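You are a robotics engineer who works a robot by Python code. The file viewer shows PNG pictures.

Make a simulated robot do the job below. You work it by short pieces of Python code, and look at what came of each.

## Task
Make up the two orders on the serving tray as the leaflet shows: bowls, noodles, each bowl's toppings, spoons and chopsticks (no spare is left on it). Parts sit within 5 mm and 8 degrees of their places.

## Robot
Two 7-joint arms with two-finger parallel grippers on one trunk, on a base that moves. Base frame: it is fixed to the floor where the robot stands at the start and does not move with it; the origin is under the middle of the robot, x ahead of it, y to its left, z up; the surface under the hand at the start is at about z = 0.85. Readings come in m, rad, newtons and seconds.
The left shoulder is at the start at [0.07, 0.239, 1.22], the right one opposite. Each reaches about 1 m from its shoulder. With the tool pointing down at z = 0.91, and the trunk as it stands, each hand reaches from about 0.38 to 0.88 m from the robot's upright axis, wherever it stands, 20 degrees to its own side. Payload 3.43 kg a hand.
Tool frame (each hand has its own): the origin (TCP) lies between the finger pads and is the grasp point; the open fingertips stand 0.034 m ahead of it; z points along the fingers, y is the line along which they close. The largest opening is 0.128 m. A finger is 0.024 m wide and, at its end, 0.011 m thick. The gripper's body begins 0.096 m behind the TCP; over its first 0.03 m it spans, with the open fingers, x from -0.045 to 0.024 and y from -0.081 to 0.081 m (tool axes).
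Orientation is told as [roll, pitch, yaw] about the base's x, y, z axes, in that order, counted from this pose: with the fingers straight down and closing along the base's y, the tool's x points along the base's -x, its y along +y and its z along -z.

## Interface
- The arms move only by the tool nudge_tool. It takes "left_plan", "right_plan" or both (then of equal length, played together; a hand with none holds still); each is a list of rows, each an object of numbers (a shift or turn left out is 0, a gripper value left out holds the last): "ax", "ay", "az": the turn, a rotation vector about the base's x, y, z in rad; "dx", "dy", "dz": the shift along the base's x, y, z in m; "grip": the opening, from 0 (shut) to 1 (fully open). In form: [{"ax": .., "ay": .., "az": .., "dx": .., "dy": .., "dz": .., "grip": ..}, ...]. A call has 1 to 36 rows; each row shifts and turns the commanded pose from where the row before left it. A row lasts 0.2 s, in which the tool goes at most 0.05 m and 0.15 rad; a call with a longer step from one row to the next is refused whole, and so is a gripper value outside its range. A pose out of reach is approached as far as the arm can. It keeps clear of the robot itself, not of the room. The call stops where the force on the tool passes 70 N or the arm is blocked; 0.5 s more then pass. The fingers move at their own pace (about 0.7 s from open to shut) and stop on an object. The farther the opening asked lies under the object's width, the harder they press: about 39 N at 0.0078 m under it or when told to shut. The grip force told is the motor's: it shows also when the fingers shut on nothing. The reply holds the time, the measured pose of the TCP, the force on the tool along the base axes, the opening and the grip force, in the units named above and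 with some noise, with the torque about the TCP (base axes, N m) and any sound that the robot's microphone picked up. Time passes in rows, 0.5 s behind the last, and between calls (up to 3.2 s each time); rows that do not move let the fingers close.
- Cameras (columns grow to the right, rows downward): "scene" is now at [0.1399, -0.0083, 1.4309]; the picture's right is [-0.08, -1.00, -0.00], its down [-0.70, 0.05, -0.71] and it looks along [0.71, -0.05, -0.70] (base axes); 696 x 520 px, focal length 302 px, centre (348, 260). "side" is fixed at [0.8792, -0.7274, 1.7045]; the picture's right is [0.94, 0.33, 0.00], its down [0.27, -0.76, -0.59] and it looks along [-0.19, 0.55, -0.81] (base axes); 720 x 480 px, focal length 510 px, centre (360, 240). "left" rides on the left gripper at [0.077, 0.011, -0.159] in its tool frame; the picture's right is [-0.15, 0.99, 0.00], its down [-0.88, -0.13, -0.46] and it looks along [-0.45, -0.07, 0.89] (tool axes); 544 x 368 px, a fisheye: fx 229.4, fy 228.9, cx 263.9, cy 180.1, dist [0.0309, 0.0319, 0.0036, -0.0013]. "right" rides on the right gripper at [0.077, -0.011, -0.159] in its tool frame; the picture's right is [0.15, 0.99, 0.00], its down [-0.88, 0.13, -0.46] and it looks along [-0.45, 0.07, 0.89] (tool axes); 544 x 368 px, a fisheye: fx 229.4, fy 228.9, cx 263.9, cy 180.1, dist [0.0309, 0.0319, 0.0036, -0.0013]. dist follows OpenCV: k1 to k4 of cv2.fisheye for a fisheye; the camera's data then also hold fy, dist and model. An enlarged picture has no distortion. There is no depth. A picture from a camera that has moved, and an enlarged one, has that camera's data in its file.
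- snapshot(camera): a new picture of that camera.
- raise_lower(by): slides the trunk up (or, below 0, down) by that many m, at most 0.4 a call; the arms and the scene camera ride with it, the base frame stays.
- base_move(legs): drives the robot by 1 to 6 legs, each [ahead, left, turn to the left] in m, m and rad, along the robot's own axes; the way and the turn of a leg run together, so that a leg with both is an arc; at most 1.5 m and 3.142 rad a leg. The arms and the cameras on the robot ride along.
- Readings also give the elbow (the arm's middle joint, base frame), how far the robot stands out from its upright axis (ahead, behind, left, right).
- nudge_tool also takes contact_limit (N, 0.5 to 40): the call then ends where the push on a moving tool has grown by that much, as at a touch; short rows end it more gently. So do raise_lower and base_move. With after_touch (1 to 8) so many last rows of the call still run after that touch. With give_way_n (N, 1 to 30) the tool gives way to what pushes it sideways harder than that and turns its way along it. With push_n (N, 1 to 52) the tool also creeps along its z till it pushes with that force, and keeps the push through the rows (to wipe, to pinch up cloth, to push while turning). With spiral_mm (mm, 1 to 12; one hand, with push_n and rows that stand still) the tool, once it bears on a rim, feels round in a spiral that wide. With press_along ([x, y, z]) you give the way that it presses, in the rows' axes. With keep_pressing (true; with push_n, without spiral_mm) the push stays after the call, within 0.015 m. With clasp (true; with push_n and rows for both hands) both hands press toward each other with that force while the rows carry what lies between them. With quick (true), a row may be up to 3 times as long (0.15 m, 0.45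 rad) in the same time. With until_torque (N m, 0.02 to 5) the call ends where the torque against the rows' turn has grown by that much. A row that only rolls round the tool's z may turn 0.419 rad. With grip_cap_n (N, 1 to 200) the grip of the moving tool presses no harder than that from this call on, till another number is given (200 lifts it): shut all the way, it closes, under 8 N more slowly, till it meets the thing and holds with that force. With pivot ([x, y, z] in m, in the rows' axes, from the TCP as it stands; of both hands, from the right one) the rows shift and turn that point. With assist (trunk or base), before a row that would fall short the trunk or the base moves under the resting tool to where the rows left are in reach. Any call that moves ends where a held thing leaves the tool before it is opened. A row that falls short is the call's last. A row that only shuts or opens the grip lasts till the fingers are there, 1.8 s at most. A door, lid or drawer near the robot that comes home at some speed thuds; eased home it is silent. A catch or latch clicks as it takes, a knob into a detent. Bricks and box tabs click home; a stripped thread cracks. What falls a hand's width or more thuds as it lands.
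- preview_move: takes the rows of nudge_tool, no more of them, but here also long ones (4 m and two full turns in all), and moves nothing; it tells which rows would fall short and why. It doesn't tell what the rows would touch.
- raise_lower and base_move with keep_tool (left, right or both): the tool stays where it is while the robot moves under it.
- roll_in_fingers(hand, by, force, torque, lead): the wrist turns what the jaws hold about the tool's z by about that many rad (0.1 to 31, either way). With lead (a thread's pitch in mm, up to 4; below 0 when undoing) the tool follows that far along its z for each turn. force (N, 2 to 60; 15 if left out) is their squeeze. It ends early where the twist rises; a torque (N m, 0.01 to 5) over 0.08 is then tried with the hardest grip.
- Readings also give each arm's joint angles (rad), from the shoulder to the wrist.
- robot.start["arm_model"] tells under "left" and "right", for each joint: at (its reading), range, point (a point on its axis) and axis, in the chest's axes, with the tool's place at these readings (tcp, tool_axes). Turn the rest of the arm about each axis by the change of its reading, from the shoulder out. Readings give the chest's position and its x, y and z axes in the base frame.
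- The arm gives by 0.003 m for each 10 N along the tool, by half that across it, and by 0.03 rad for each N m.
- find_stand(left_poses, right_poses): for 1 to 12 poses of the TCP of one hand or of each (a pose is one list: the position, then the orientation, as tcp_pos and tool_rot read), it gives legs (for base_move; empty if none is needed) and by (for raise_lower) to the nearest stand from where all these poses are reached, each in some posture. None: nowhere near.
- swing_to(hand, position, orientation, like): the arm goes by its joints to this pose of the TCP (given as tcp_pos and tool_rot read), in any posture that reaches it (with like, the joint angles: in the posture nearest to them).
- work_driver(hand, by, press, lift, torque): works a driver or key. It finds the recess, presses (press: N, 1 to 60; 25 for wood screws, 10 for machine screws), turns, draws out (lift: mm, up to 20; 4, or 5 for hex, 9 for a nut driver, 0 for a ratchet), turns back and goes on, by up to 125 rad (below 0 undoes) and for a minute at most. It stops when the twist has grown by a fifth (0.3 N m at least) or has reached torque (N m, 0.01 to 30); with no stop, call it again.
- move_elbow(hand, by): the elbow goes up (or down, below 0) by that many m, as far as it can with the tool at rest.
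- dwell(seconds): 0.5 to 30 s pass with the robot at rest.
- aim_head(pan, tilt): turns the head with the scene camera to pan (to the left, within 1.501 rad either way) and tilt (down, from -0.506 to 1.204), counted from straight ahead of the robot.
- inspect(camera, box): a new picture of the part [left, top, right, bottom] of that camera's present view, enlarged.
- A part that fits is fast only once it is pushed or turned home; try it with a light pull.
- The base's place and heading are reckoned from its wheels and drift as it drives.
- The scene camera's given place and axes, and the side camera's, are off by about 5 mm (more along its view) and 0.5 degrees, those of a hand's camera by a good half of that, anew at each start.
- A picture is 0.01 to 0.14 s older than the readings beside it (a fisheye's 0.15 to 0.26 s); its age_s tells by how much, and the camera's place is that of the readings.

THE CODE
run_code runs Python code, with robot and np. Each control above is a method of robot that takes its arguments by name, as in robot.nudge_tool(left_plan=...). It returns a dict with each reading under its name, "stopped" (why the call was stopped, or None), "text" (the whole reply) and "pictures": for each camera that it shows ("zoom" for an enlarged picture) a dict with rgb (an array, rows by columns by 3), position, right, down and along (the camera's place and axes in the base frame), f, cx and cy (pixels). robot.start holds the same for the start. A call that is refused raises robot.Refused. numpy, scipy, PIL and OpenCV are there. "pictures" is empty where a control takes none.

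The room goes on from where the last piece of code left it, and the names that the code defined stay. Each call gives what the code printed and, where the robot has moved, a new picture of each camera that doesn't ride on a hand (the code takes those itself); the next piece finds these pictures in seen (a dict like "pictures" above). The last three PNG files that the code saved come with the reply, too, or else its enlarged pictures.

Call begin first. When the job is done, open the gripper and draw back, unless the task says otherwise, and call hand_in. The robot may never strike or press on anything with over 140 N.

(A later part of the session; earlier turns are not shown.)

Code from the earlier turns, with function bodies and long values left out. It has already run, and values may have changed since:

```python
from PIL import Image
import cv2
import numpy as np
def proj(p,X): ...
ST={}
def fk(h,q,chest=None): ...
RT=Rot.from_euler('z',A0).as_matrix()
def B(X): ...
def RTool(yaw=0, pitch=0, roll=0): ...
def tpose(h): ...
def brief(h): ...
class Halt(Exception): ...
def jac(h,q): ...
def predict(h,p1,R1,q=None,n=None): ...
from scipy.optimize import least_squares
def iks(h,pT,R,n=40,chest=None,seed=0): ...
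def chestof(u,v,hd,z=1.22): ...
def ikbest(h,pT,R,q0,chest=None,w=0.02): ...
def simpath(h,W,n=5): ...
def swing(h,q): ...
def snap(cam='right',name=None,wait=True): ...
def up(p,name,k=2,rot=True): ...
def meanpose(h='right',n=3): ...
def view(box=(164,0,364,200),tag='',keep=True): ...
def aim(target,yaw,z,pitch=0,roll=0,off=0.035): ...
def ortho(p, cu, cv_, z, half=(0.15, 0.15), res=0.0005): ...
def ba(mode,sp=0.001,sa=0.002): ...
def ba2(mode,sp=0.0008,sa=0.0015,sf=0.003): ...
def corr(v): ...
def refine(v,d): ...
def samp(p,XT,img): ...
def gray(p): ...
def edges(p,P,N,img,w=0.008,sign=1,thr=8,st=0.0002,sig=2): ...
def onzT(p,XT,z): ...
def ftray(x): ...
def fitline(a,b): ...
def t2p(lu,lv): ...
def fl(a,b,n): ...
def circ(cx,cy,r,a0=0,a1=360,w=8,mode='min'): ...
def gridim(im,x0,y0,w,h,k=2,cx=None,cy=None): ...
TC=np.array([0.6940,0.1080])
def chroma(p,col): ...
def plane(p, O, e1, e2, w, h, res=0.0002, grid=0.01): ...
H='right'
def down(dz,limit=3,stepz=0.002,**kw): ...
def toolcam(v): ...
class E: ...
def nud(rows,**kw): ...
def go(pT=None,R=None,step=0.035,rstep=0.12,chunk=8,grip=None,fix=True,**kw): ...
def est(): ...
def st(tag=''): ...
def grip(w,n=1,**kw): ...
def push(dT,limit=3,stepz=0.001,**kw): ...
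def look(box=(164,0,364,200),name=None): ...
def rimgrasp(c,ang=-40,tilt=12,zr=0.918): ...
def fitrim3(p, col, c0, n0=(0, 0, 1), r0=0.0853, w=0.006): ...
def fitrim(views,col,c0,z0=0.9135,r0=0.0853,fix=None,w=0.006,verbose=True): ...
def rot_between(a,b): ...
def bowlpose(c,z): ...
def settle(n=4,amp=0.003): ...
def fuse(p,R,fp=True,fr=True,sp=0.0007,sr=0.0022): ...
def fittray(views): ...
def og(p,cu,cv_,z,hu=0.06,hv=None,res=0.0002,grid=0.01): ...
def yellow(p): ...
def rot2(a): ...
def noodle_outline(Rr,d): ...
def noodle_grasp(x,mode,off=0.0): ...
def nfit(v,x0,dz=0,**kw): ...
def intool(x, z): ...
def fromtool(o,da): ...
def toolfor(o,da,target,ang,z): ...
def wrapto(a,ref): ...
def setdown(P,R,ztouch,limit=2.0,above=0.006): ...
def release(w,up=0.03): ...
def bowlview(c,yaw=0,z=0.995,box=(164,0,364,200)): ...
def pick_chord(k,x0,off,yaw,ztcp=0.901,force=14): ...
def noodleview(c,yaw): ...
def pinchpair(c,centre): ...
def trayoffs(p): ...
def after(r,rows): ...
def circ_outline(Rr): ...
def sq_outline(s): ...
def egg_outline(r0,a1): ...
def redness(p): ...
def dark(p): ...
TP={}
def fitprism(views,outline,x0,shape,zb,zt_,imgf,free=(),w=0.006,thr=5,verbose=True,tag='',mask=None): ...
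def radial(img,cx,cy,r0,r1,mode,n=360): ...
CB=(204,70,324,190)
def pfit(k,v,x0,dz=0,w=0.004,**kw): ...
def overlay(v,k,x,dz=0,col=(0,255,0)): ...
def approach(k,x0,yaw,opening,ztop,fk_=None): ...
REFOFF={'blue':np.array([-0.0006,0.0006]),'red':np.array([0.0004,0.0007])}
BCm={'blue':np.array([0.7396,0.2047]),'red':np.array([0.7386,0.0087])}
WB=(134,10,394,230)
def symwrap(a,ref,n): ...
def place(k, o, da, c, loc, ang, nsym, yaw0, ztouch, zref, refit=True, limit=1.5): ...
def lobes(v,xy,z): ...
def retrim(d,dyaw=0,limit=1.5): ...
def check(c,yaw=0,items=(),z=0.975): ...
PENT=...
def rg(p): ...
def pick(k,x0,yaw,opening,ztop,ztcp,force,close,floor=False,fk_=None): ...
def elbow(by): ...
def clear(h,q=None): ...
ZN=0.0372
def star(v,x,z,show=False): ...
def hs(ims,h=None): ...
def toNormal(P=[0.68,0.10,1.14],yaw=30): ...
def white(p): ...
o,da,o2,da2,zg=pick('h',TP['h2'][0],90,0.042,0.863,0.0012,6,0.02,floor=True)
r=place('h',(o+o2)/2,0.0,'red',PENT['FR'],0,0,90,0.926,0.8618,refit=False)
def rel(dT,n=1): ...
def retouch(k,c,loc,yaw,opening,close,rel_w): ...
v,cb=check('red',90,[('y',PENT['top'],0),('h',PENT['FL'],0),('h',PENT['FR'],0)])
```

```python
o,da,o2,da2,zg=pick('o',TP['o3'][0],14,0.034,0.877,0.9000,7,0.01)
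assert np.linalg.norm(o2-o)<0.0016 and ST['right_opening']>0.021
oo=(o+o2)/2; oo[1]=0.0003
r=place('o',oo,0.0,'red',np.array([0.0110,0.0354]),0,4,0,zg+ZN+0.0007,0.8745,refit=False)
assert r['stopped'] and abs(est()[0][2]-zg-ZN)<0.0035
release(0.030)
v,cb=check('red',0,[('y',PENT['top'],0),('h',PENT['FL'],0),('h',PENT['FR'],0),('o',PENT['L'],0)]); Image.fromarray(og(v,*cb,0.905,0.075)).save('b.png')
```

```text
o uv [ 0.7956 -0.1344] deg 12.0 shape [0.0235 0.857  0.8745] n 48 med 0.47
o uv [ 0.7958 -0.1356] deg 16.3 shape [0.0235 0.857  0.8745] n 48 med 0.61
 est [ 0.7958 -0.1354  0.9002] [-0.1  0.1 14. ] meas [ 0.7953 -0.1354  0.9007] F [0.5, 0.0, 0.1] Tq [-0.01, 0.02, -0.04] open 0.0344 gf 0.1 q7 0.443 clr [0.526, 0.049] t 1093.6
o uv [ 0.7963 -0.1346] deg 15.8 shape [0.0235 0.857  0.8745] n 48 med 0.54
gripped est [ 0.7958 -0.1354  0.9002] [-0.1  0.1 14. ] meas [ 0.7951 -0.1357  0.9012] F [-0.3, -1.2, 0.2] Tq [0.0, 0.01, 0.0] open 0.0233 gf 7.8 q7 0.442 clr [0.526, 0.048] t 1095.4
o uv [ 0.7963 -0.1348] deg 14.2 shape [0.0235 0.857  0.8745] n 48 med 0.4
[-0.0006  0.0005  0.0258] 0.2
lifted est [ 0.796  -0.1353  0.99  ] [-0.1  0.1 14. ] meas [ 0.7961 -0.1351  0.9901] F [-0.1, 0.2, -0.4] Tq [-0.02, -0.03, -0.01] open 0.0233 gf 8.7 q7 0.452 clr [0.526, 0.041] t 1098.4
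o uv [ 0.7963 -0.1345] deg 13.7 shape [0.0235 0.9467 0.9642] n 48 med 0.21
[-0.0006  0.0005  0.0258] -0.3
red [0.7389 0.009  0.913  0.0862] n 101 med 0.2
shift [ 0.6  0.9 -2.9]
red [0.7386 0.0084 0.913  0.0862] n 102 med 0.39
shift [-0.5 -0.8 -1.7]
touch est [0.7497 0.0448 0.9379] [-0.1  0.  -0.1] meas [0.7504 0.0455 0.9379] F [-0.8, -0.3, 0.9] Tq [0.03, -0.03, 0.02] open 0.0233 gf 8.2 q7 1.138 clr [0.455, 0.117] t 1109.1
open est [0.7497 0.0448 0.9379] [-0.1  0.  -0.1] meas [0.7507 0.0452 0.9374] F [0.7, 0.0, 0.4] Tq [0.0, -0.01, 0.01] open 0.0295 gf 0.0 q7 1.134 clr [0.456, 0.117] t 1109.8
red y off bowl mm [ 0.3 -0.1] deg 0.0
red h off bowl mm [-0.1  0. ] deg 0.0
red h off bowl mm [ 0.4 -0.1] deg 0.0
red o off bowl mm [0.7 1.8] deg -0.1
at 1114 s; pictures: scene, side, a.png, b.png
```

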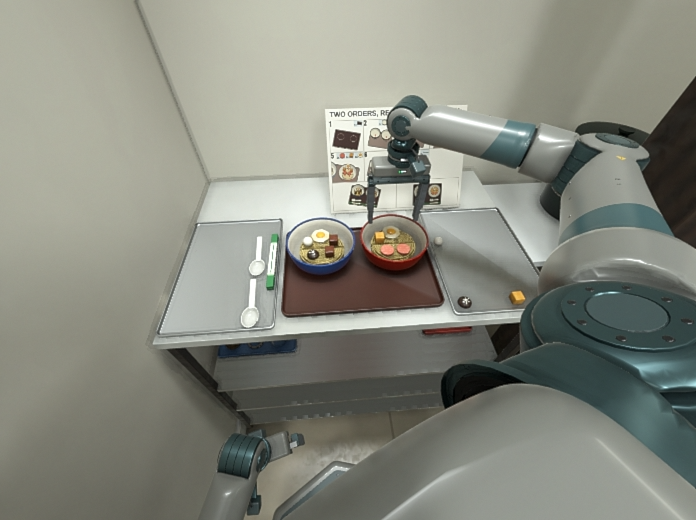

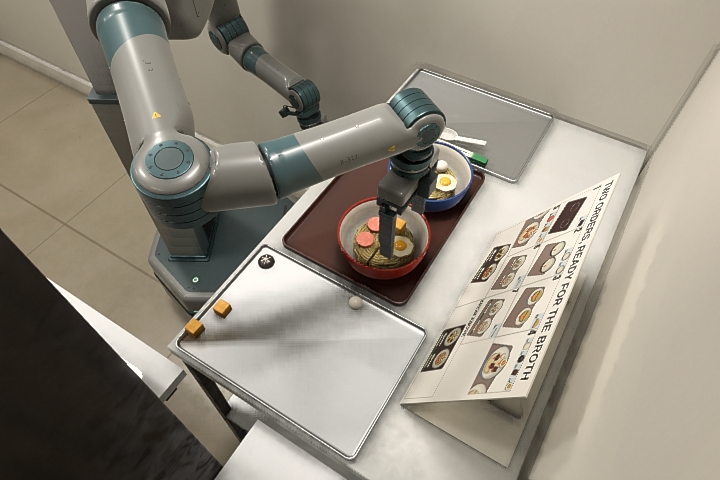

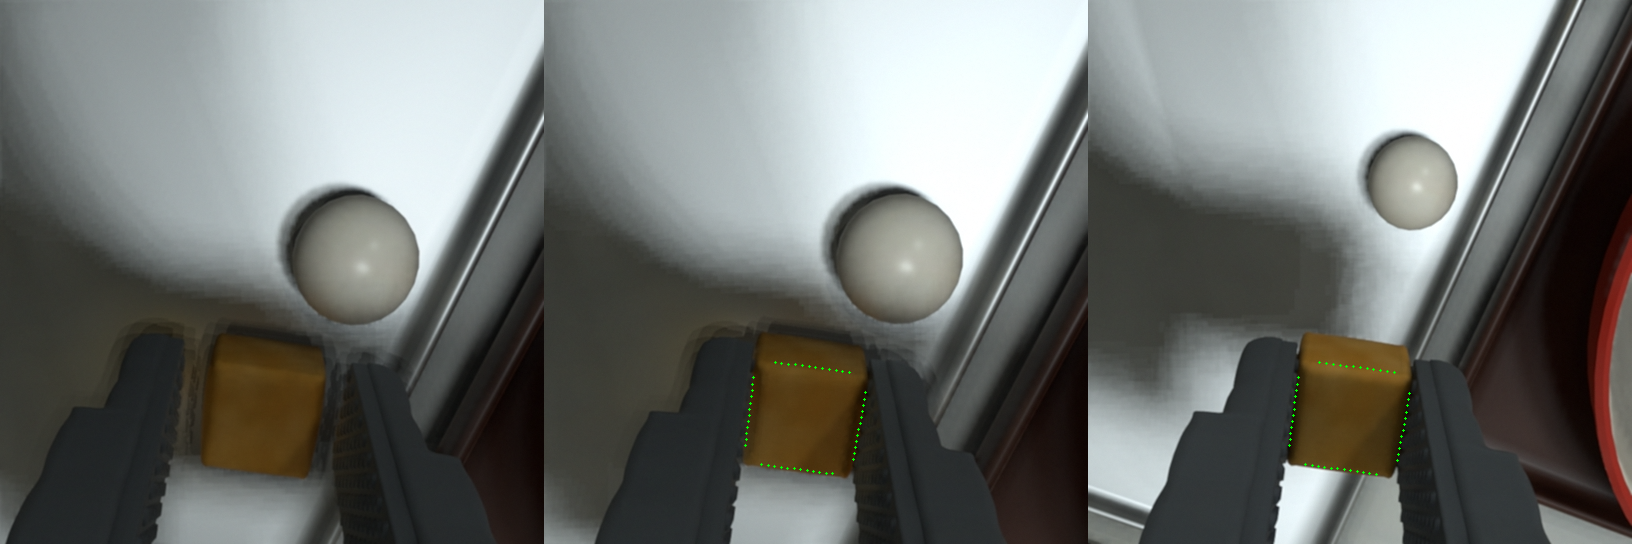

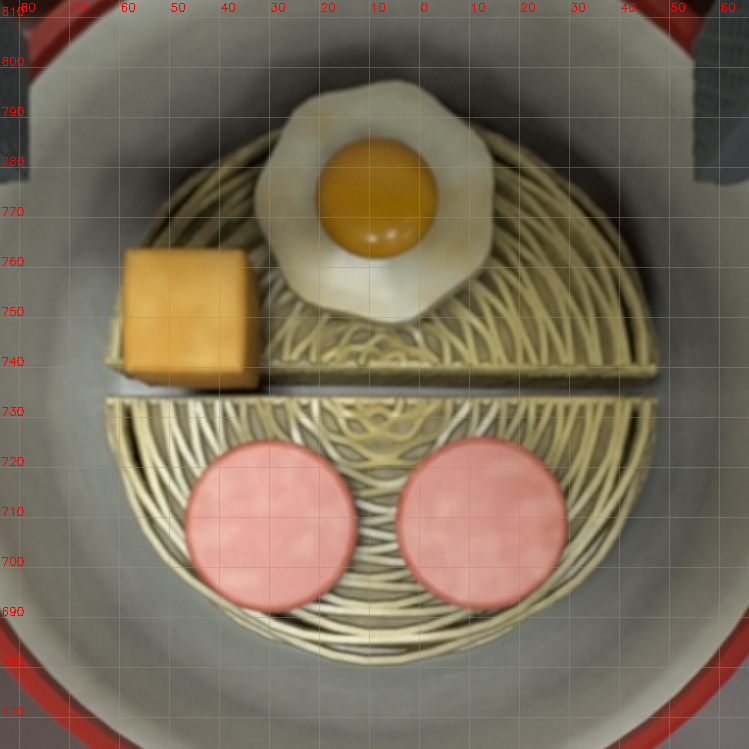

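```python
go([*est()[0][:2],0.995],fix=False); go([0.60,-0.18,0.995],step=0.025,chunk=3,fix=False); go([0.556,-0.268,0.99],step=0.02,chunk=2,fix=False); brief(H)
o,da,o2,da2,zg=pick('o',TP['o1'][0],1.3,0.034,0.877,0.9000,7,0.01)
assert np.linalg.norm(o2-o)<0.0016 and ST['right_opening']>0.021
oo=(o+o2)/2; oo[1]=0.0003
go([0.62,-0.15,0.995],step=0.02,chunk=3,fix=False); brief(H)
r=place('o',oo,0.0,'red',np.array([0.0109,-0.0354]),0,4,0,zg+ZN+0.0007,0.8745,refit=False)
assert r['stopped'] and abs(est()[0][2]-zg-ZN)<0.0035
release(0.030)
items_r=[('y',PENT['top'],0),('h',PENT['FL'],0),('h',PENT['FR'],0),('o',PENT['L'],0),('o',PENT['R'],0)]
v,cb=check('red',90,items_r); Image.fromarray(og(v,*cb,0.905,0.075)).save('b.png')
```

```text
right T [ 0.5551 -0.2693  0.994 ] rpy [ 0.   0.  -0.1] F [0.1, -0.8, 1.2] open 0.1104 gf 0.1 elb [ 0.29 -0.41  1.39] clr (np.float64(0.527), np.float64(0.082)) q [ 0.98  2.1  -1.45  2.17  1.59 -1.08  0.63] t 1121.7
o uv [ 0.5549 -0.2684] deg 0.5 shape [0.0235 0.857  0.8745] n 43 med 0.36
o uv [ 0.5548 -0.268 ] deg -0.4 shape [0.0235 0.857  0.8745] n 41 med 0.44
 est [ 0.5548 -0.2685  0.9   ] [0.  0.1 1.4] meas [ 0.5551 -0.2692  0.9001] F [0.6, -0.1, 0.6] Tq [0.0, 0.02, -0.01] open 0.0345 gf 0.0 q7 0.693 clr [0.527, 0.078] t 1132.1
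o uv [ 0.5559 -0.2683] deg -1.5 shape [0.0235 0.857  0.8745] n 42 med 0.52
gripped est [ 0.5546 -0.2687  0.9001] [0.  0.1 1.4] meas [ 0.5555 -0.2691  0.8997] F [0.2, 0.1, 1.1] Tq [0.03, 0.0, 0.01] open 0.0232 gf 8.0 q7 0.691 clr [0.527, 0.077] t 1134.2
o uv [ 0.5553 -0.2682] deg 0.5 shape [0.0235 0.857  0.8745] n 42 med 0.24
[-0.0008  0.0005  0.0255] -0.9
lifted est [ 0.5541 -0.268   0.9897] [0.  0.1 1.4] meas [ 0.5534 -0.267   0.9892] F [0.4, -0.9, 0.2] Tq [0.01, -0.01, 0.01] open 0.0237 gf 8.6 q7 0.6 clr [0.527, 0.082] t 1137.3
o uv [ 0.5542 -0.2675] deg 1.5 shape [0.0235 0.9465 0.964 ] n 48 med 0.17
[-0.0002  0.0006  0.0255] 0.1
right T [ 0.6205 -0.1507  0.9935] rpy [ 0.  -0.1  1.4] F [0.9, 0.5, 0.3] open 0.0237 gf 7.9 elb [ 0.41 -0.39  1.33] clr (np.float64(0.525), np.float64(0.068)) q [ 0.94  1.8  -1.21  2.18  1.53 -1.28  0.92] t 1141.2
red [0.7389 0.0094 0.913  0.0862] n 100 med 0.01
shift [ 0.5  1.5 -4.2]
red [0.7387 0.0088 0.913  0.0862] n 100 med 0.19
shift [-0.1 -0.4 -2.3]
touch est [ 0.7494 -0.026   0.937 ] [-0.  0. -0.] meas [ 0.7491 -0.0255  0.937 ] F [-0.4, -0.7, 1.4] Tq [0.0, 0.02, 0.0] open 0.0237 gf 7.9 q7 1.014 clr [0.524, 0.07] t 1152.6
open est [ 0.7494 -0.026   0.937 ] [-0.  0. -0.] meas [ 0.7494 -0.0259  0.9366] F [0.8, -0.1, -0.4] Tq [-0.02, 0.01, 0.0] open 0.0293 gf 0.1 q7 1.012 clr [0.524, 0.07] t 1153.3
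red y off bowl mm [ 0.6 -0.2] deg 0.0
red h off bowl mm [-0.1  0.2] deg 0.0
red h off bowl mm [0.1 0. ] deg 0.0
red o off bowl mm [0.4 1.7] deg 0.4
red o off bowl mm [-0.6 -0.4] deg 0.7
at 1161 s; pictures: scene, side, a.png, b.png
```

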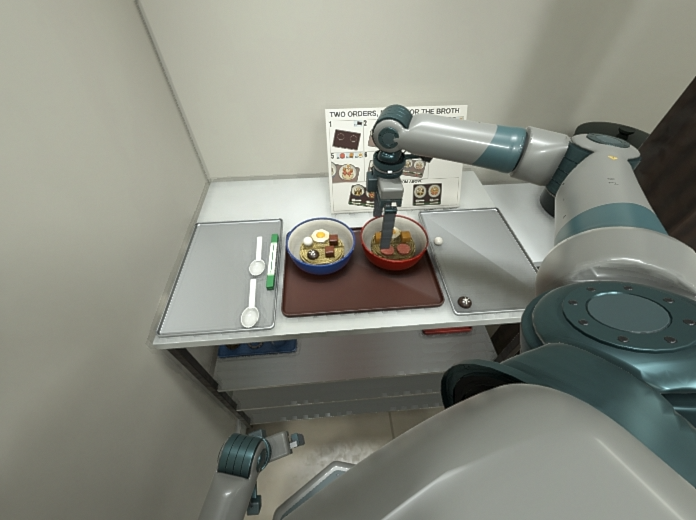

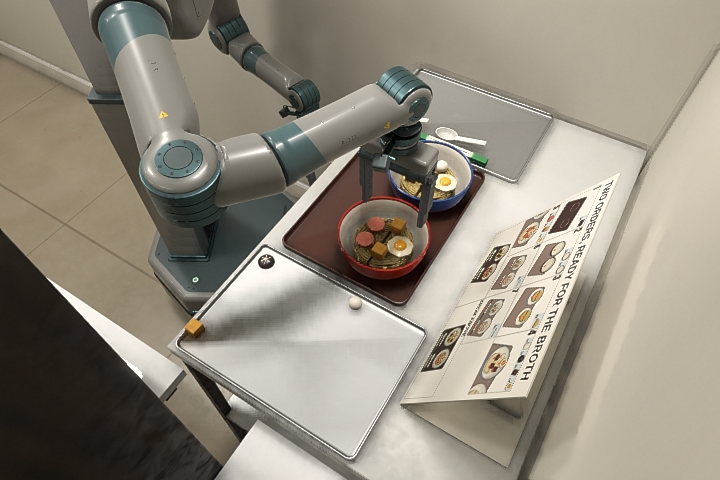

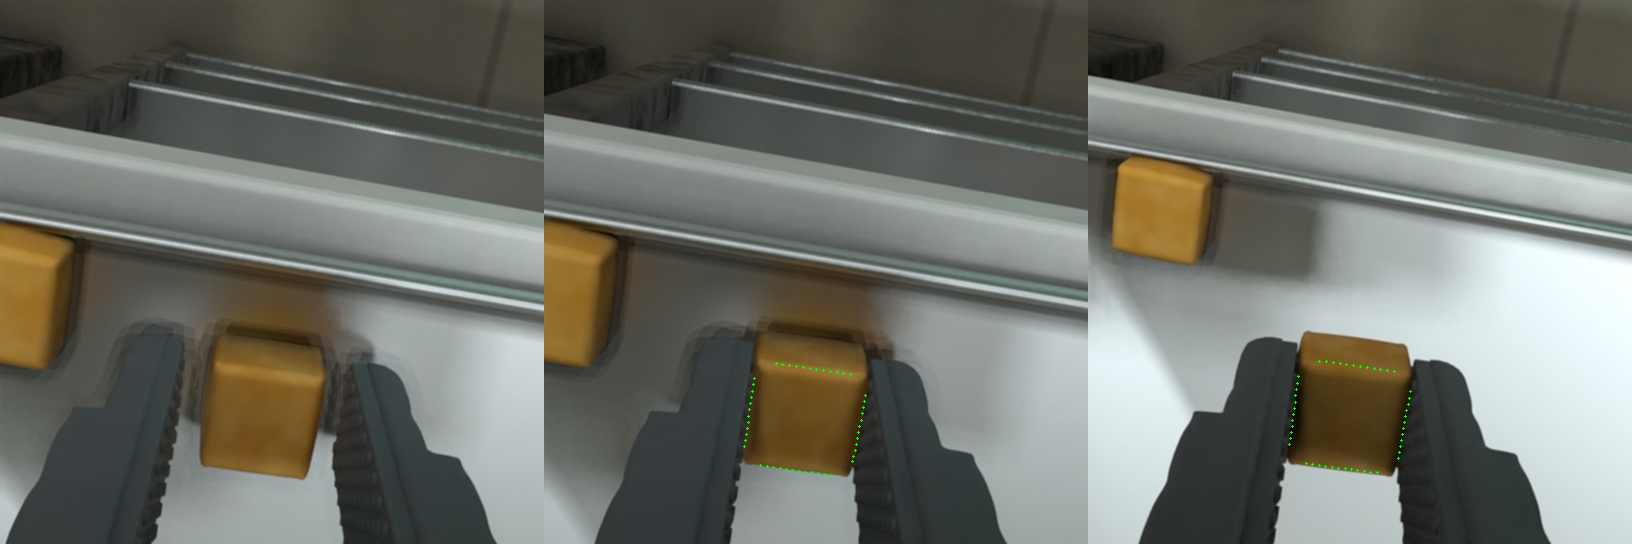

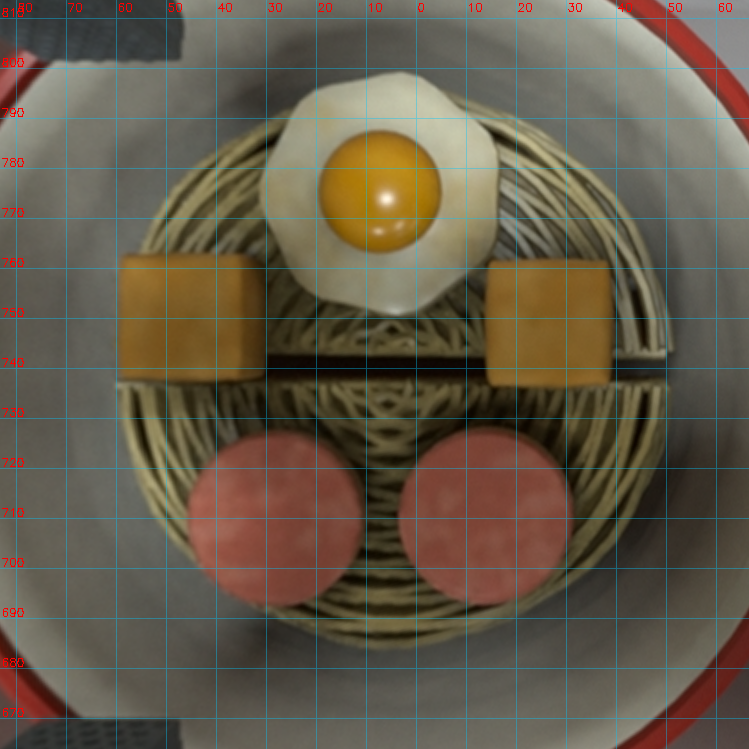

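```python
go([*est()[0][:2],1.02],fix=False); go([0.70,0.25,1.02],RTool(90),step=0.028,chunk=4,fix=False); brief(H)
CV=[]
for tgt,yaw in[([0.73,0.36,0.865],90),([0.73,0.36,0.865],180),([0.59,0.378,0.865],180),([0.59,0.378,0.865],90),([0.72,0.355,0.865],0)]:
    P,R=aim(tgt,yaw,1.0); go(P,R,chunk=4,grip=0.128); CV.append(look((164,0,364,200)))
brief(H)
hs([og(CV[0],0.73,0.36,0.870,0.11,0.05,res=0.0002),og(CV[1],0.73,0.36,0.870,0.11,0.05,res=0.0002),og(CV[2],0.60,0.37,0.867,0.11,0.05,res=0.0002)]).save('a.png')
```

```text
right T [0.702  0.2509 1.0203] rpy [-0.2  0.1 89.9] F [0.6, 0.6, 1.2] open 0.1095 gf 0.1 elb [ 0.64 -0.08  1.2 ] clr (np.float64(0.285), np.float64(0.284)) q [ 1.29  0.77 -1.21  1.79  1.4  -1.78 -0.06] t 1164.3
right T [0.7494 0.353  1.0004] rpy [-0.3  0.2  0. ] F [1.1, 0.1, 0.0] open 0.1276 gf 0.0 elb [0.64 0.03 1.18] clr (np.float64(0.148), np.float64(0.388)) q [ 1.3   0.51 -1.2   1.4   1.29 -1.76  1.36] t 1188.6
at 1189 s; pictures: scene, side, a.png
```

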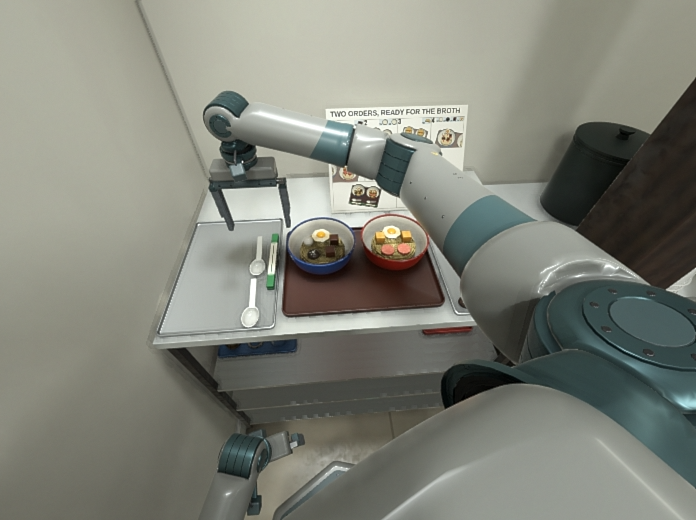

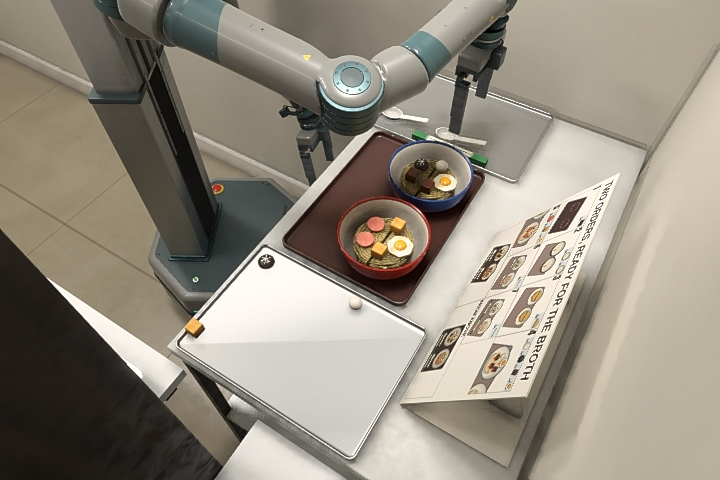

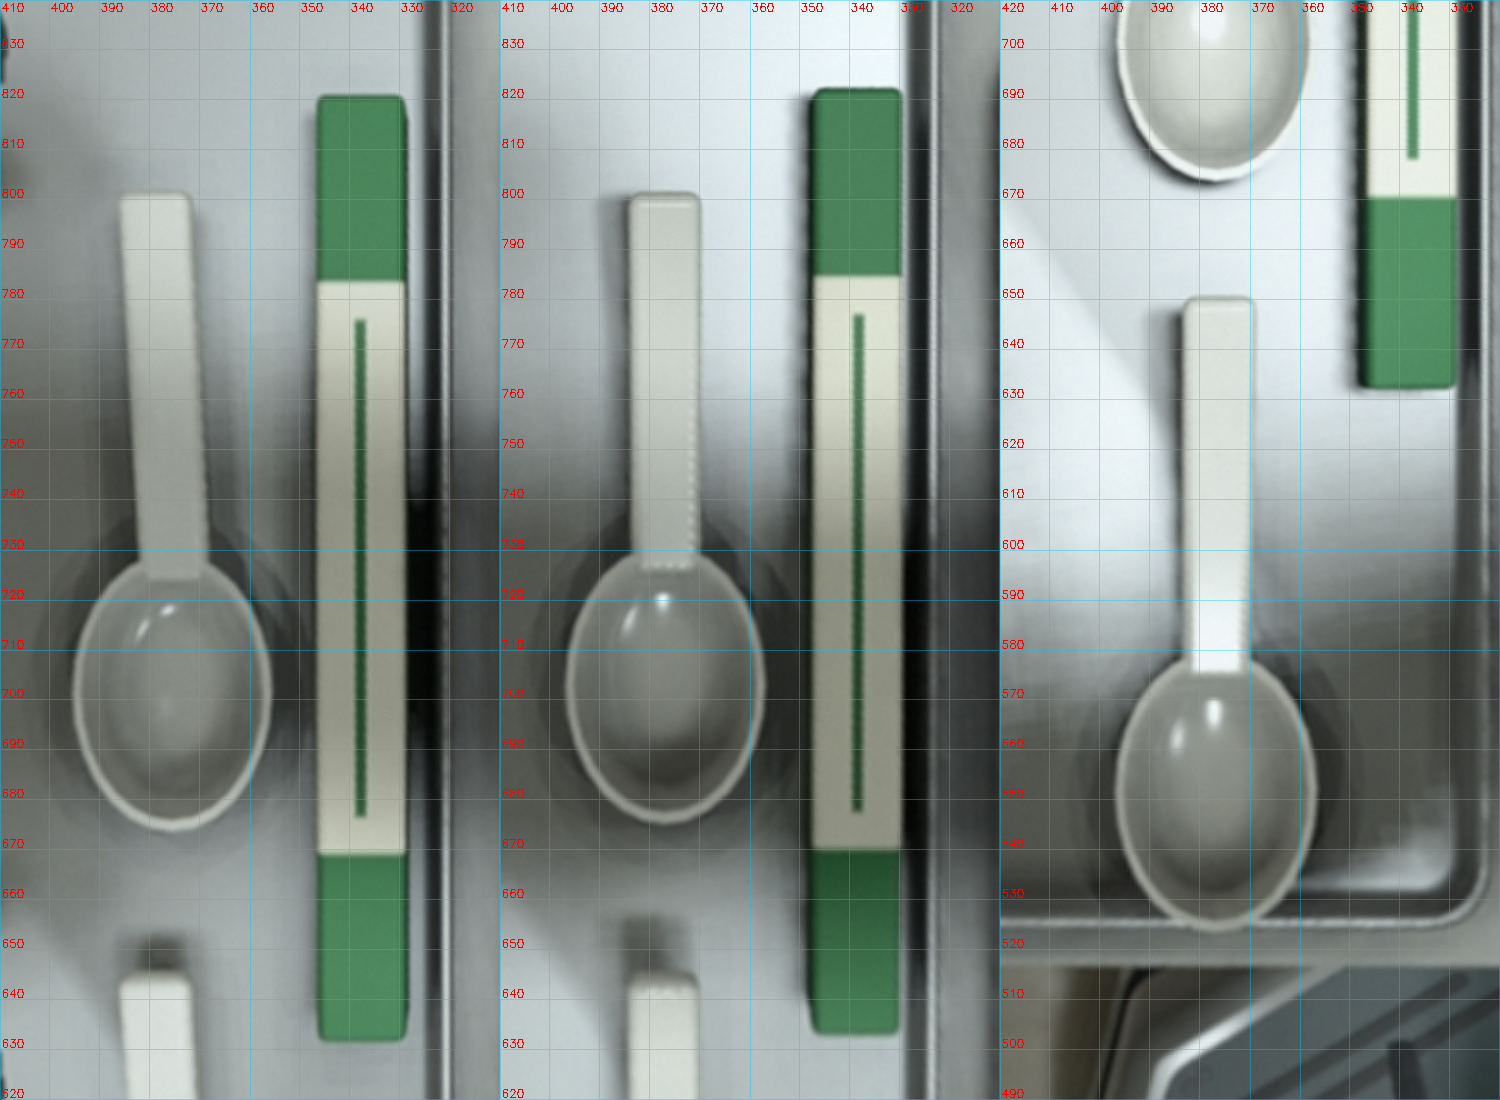

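```python
def spoon3():
    a=np.radians(np.linspace(35,325,50)); P=np.c_[0.0277*np.cos(a),0.0200*np.sin(a),np.full(50,0.8665)]; N=np.c_[np.cos(a)/0.0277,np.sin(a)/0.02,0*a]; N/=np.linalg.norm(N,axis=1)[:,None]
    s=np.linspace(0.032,0.093,20); zs=0.8665+(s-0.025)*0.214
    for sg in(1,-1): P=np.r_[P,np.c_[s,np.full(20,sg*0.0069),zs]]; N=np.r_[N,np.tile([0,sg,0],(20,1))]
    t=np.linspace(-0.004,0.004,8); P=np.r_[P,np.c_[np.full(8,0.0982),t,np.full(8,0.882)]]; N=np.r_[N,np.tile([1,0,0],(8,1))]
    return P,N
def pack3(z=0.8693):
    s=np.linspace(-0.09,0.09,40); t=np.linspace(-0.006,0.006,12); P=[];N=[]
    for sg in(1,-1):
        P+= [np.c_[s,np.full(40,sg*0.009),np.full(40,z)],np.c_[np.full(12,sg*0.0945),t,np.full(12,z)]]; N+=[np.tile([0,sg,0],(40,1)),np.tile([sg,0,0],(12,1))]
    return np.vstack(P),np.vstack(N).astype(float)
def w3(P,x,dz=0): return np.c_[P[:,:2]@rot2(x[2]).T+x[:2],P[:,2]+dz]
def fit3(views,model,x0,dz=0,imgf=gray,sign=-1,thr=10,w=0.003,tag='',verbose=True):
    views=views if isinstance(views,list) else [views]; P,N=model; x=np.array(x0,float); imgs=[imgf(p) for p in views]
    for it in range(3):
        Pw=w3(P,x,dz); Nw=np.c_[N[:,:2]@rot2(x[2]).T,N[:,2]]; obs=[]
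        for p,img in zip(views,imgs):
            Eg,ok=edges(p,Pw,Nw,img,w=w if it==0 else 0.0018,sign=sign,thr=thr); obs.append((Eg,np.where(ok)[0]))
        xs=x.copy()
        def f(y):
            Pw=w3(P,y,dz); Nw=N[:,:2]@rot2(y[2]).T
            return np.concatenate([((Eg-Pw[i])[:,:2]*Nw[i]).sum(1)*1e3 for Eg,i in obs]+[(y[:2]-xs[:2])*100])
        s=least_squares(f,x,loss='cauchy',f_scale=0.5,x_scale=[.001,.001,.01]); x=s.x
    if verbose: print(tag,x[:2],np.degrees(x[2]).round(2),'n',len(s.fun),'med',np.median(np.abs(s.fun)).round(2))
    return x
def ov3(v,model,x,dz=0,im=None):
    im=v['rgb'].copy() if im is None else im
    for q in proj(v,w3(model[0],x,dz)@RT.T): cv2.circle(im,(int(round(q[0])),int(round(q[1]))),1,(255,0,0),-1)
    return im
SPN=spoon3()
s2=fit3([CV[0],CV[1],CV[4]],SPN,[0.702,0.377,0],tag='s2'); s1=fit3([CV[2],CV[3]],SPN,[0.5517,0.377,0],tag='s1')
SB=(184,20,344,220)
def spoon_pick(x):
    g=x[:2]+0.043*np.array([np.cos(x[2]),np.sin(x[2])]); yaw=180+np.degrees(x[2])
    go([*g,0.99],RTool(yaw),grip=0.024,chunk=5); go([*g,0.945],step=0.015)
    v=look(SB); x1=fit3(v,SPN,x); assert np.linalg.norm(x1[:2]-x[:2])<0.004
    r=push([0,0,-0.025],limit=2.5,stepz=0.004); assert not r['stopped']
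    v=look(SB); x2=fit3(v,SPN,x1); assert np.linalg.norm(x2[:2]-x[:2])<0.004
    g=x2[:2]+0.043*np.array([np.cos(x2[2]),np.sin(x2[2])]); go([*g,0.92],step=0.002)
    r=push([0,0,-0.025],limit=1.8,stepz=0.0015); st(); assert not r['stopped']
    v0=look(SB); x3=fit3(v0,SPN,x2); assert np.linalg.norm(x3[:2]-x[:2])<0.004
    grip(0,n=2,grip_cap_n=12); st(); zg=est()[0][2]
    v1=look(SB); x4=fit3(v1,SPN,x3); o,da=intool(x4,0.8665); print(o,np.degrees(da))
    P0=est()[0]; go(P0+[0,0,0.01],step=0.003,fix=False); go([P0[0],P0[1],0.99],step=0.02,fix=False); st()
    v2=look(SB); xp,zp=fromtool(o,da); x5=fit3(v2,SPN,xp,zp-0.8665); print(intool(x5,zp))
    hs([ov3(v0,SPN,x3),ov3(v1,SPN,x4),ov3(v2,SPN,xp,zp-0.8665)]).save('a.png')
    return o,da,zg
o,da,zg=spoon_pick(s2)
```

```text
s2 [0.7013 0.377 ] -0.05 n 293 med 0.4
s1 [0.5509 0.3765] -0.03 n 186 med 0.2
 [0.7005 0.3768] 0.42 n 76 med 0.19
 [0.7011 0.3767] 0.38 n 76 med 0.21
 est [0.7439 0.377  0.8947] [  0.    0.  179.9] meas [0.7436 0.3769 0.8942] F [-0.1, 0.0, -0.6] Tq [0.04, -0.01, 0.0] open 0.0242 gf 0.0 q7 -1.78 clr [0.124, 0.404] t 1207.8
 [0.7008 0.3768] 0.32 n 68 med 0.38
 est [0.7437 0.377  0.8946] [  0.   -0.  179.9] meas [0.7442 0.3767 0.895 ] F [1.1, 0.2, 0.5] Tq [0.01, 0.01, 0.01] open 0.0133 gf 10.6 q7 -1.785 clr [0.123, 0.405] t 1209.7
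 [0.7008 0.3767] 0.19 n 53 med 0.26
[-0.0429  0.0006  0.0281] -179.738653800853
 est [0.7446 0.3774 0.9895] [  0.   -0.  179.9] meas [0.7459 0.3774 0.9888] F [0.3, 0.2, 0.2] Tq [0.0, 0.0, -0.01] open 0.0133 gf 10.7 q7 -1.751 clr [0.123, 0.401] t 1213.0
 [0.7009 0.3776] -0.41 n 52 med 0.24
(array([-0.0436, -0.0002,  0.0281]), np.float64(-3.147565656868248))
at 1213 s; pictures: scene, side, a.png
```

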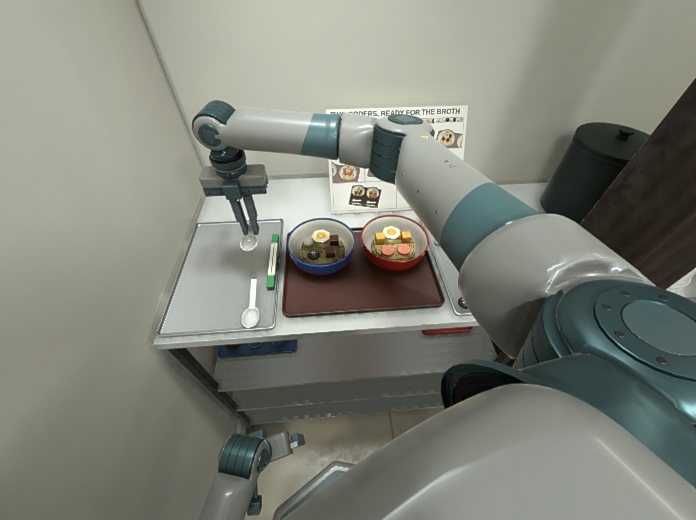

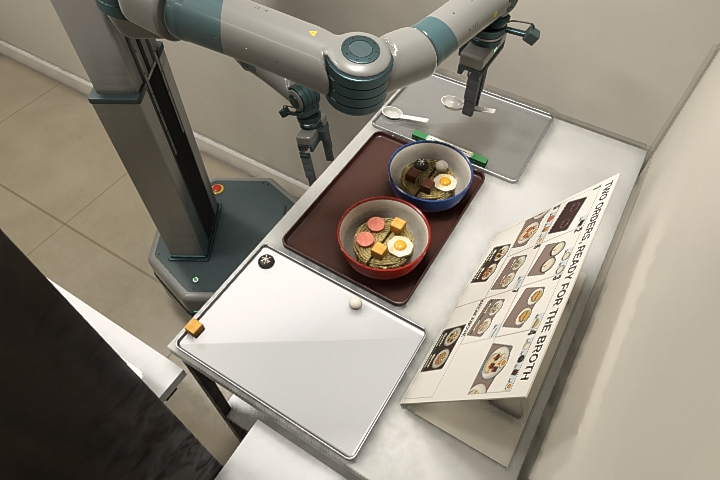

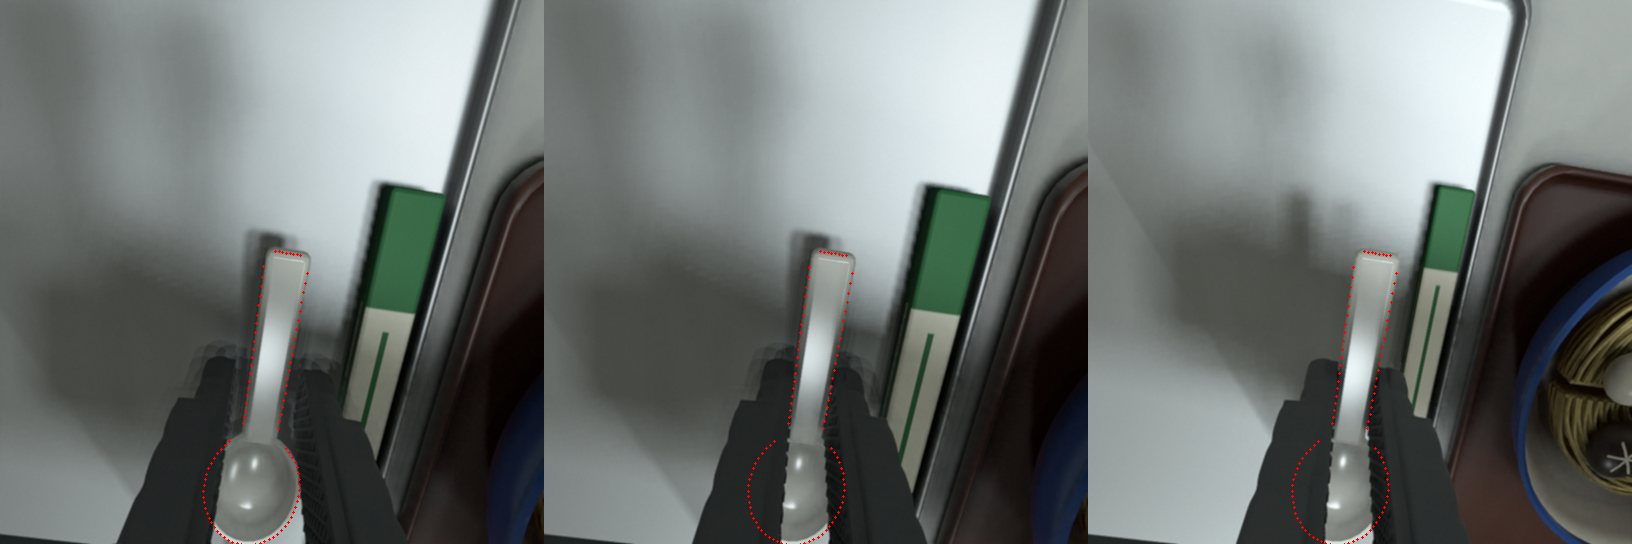

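```python
def spoon_place(lv,o,zg):
    tgt=TC+[-0.0778,lv]; P,R=toolfor(o,-np.pi,tgt,-np.pi/2,0.99); print(P)
    go(P,R,step=0.025,rstep=0.1,chunk=4,fix=False); brief(H)
    go([*P[:2],0.965],R,step=0.012); settle(4); go([*P[:2],0.96],R,step=0.003)
    r=push([0,0,-0.052],limit=2,stepz=0.003); assert not r['stopped'],r['stopped']
    v=look((124,0,404,230)); print(trayoffs(v)); settle(4); go([*P[:2],zg+0.006],R,step=0.003)
    r=push([0,0,-0.011],limit=1.5,stepz=0.0005); st('touch' if r['stopped'] else 'NO touch'); assert r['stopped'] and abs(est()[0][2]-zg)<0.003
    grip(0.0185,n=2); r=push([0,0,0.06],limit=2,stepz=0.003); assert not r['stopped']
    go([*P[:2],0.99],step=0.02,fix=False)
    Pv,Rv=aim([tgt[0],tgt[1]-0.02,0.86],90,1.02); go(Pv,Rv,grip=0.128); v=look((144,0,384,200)); x=fit3(v,SPN,[*tgt,-np.pi/2]); print('off',(x[:2]-tgt)*1e3,trayoffs(v))
    Image.fromarray(og(v,0.62,tgt[1]-0.02,0.8665,0.085,0.125,res=0.00025)).save('b.png')
spoon_place(0.1327,np.array([-0.0431,0.0003,0.0281]),zg)
```

```text
[0.6165 0.1976 0.99  ]
right T [0.6162 0.1992 0.9914] rpy [ 0.1  0.1 90.1] F [-0.6, -0.5, -0.2] open 0.0133 gf 10.3 elb [ 0.63 -0.13  1.19] clr (np.float64(0.337), np.float64(0.224)) q [ 1.24  0.91 -1.29  2.12  1.4  -1.69  0.14] t 1219.3
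{'front': -0.6}
touch est [0.616  0.1974 0.8938] [ 0.  0. 90.] meas [0.6153 0.1975 0.8938] F [-0.4, 0.6, 0.3] Tq [0.01, 0.01, 0.0] open 0.0133 gf 10.1 q7 0.093 clr [0.338, 0.221] t 1234.7
 [0.6159 0.2392] -90.06 n 100 med 0.38
off [-0.2972 -1.4511] {'front': -0.4, 'left': -0.5}
at 1243 s; pictures: scene, side, b.png
```

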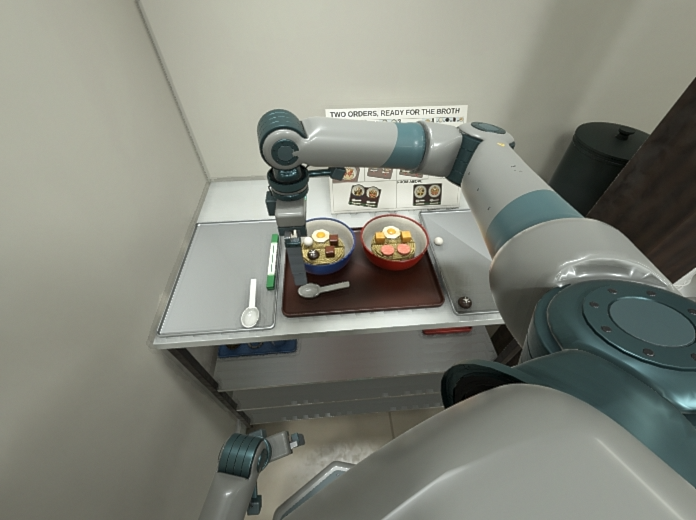

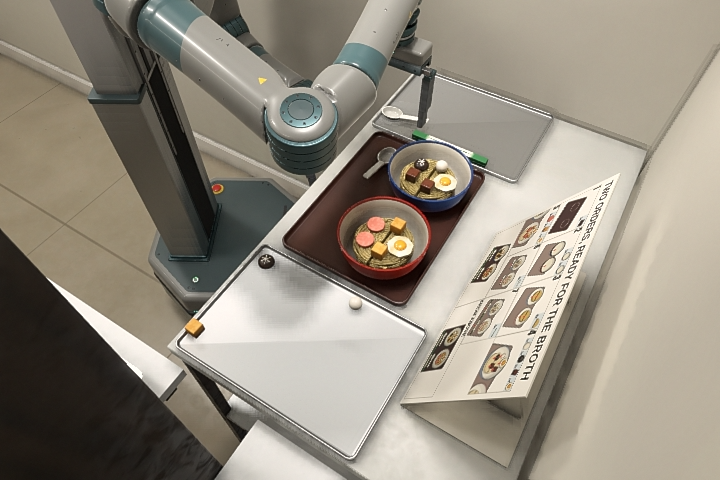

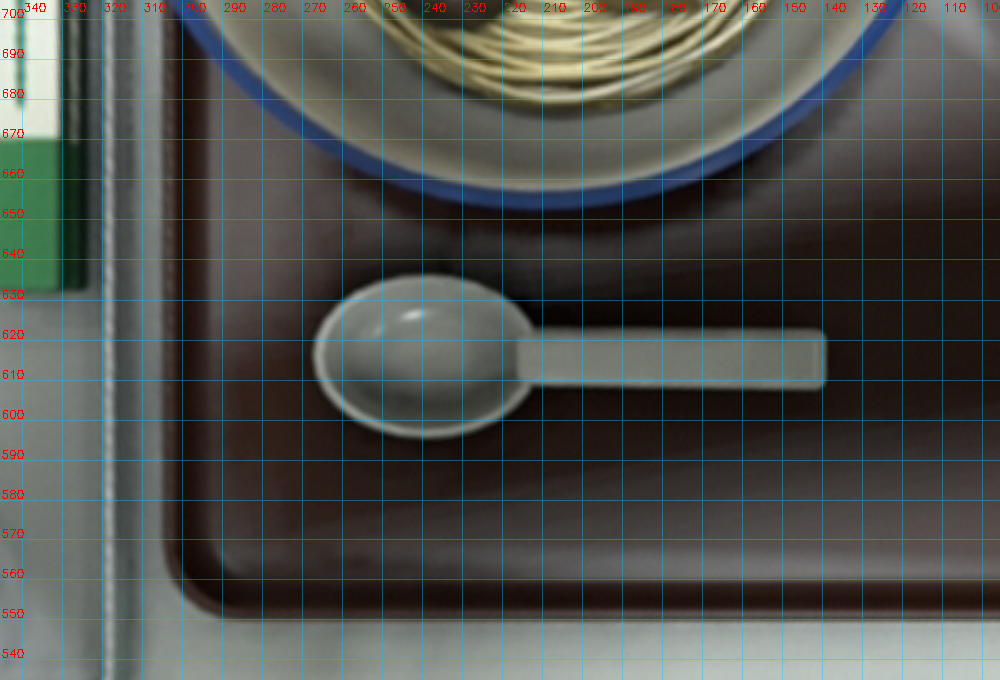

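```python
o,da,zg=spoon_pick(s1)
assert 0.012<ST['right_opening']<0.015
spoon_place(-0.0624,np.array([o[0],0.0003,o[2]]),zg)
```

```text
[0.5509 0.3762] 0.26 n 83 med 0.18
 [0.5507 0.3764] 0.29 n 82 med 0.18
 est [0.5934 0.3762 0.895 ] [  0.1   0.  179.9] meas [0.5929 0.3753 0.894 ] F [0.7, 0.1, 0.4] Tq [-0.02, 0.0, 0.03] open 0.0246 gf 0.1 q7 -1.342 clr [0.125, 0.394] t 1258.0
 [0.5509 0.376 ] 0.37 n 74 med 0.2
 est [0.5933 0.3763 0.895 ] [  0.1  -0.  179.9] meas [0.5931 0.3753 0.8939] F [0.4, 0.0, 0.0] Tq [-0.06, 0.02, 0.02] open 0.0134 gf 9.9 q7 -1.346 clr [0.125, 0.394] t 1259.8
 [0.5509 0.3757] 0.5 n 56 med 0.22
[-0.0424  0.0009  0.0285] -179.40015673660932
 est [0.5934 0.3761 0.9899] [  0.1  -0.  179.9] meas [0.5936 0.3756 0.9898] F [0.2, 0.1, -0.4] Tq [0.0, -0.04, 0.02] open 0.0134 gf 10.2 q7 -1.306 clr [0.126, 0.395] t 1263.0
 [0.5508 0.3758] 0.18 n 56 med 0.21
(array([-0.0426,  0.0006,  0.0285]), np.float64(-3.136623984192711))
[0.6165 0.0032 0.99  ]
right T [0.6161 0.0041 0.9919] rpy [ 0.   0.1 90. ] F [0.1, 0.6, -0.5] open 0.0134 gf 9.9 elb [ 0.52 -0.32  1.25] clr (np.float64(0.524), np.float64(0.046)) q [ 1.13  1.43 -1.25  2.28  1.44 -1.52 -0.19] t 1268.8
{'front': 0.8, 'right': -1.1}
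touch est [0.6167 0.0034 0.8947] [ 0.  0. 90.] meas [0.6173 0.0035 0.8947] F [-0.1, -0.5, 1.1] Tq [0.06, -0.01, 0.01] open 0.0134 gf 9.9 q7 -0.185 clr [0.525, 0.053] t 1285.4
 [0.6165 0.0457] -90.13 n 100 med 0.23
off [0.3191 0.0896] {'front': 0.4, 'right': -0.3}
at 1294 s; pictures: scene, side, a.png, b.png
```

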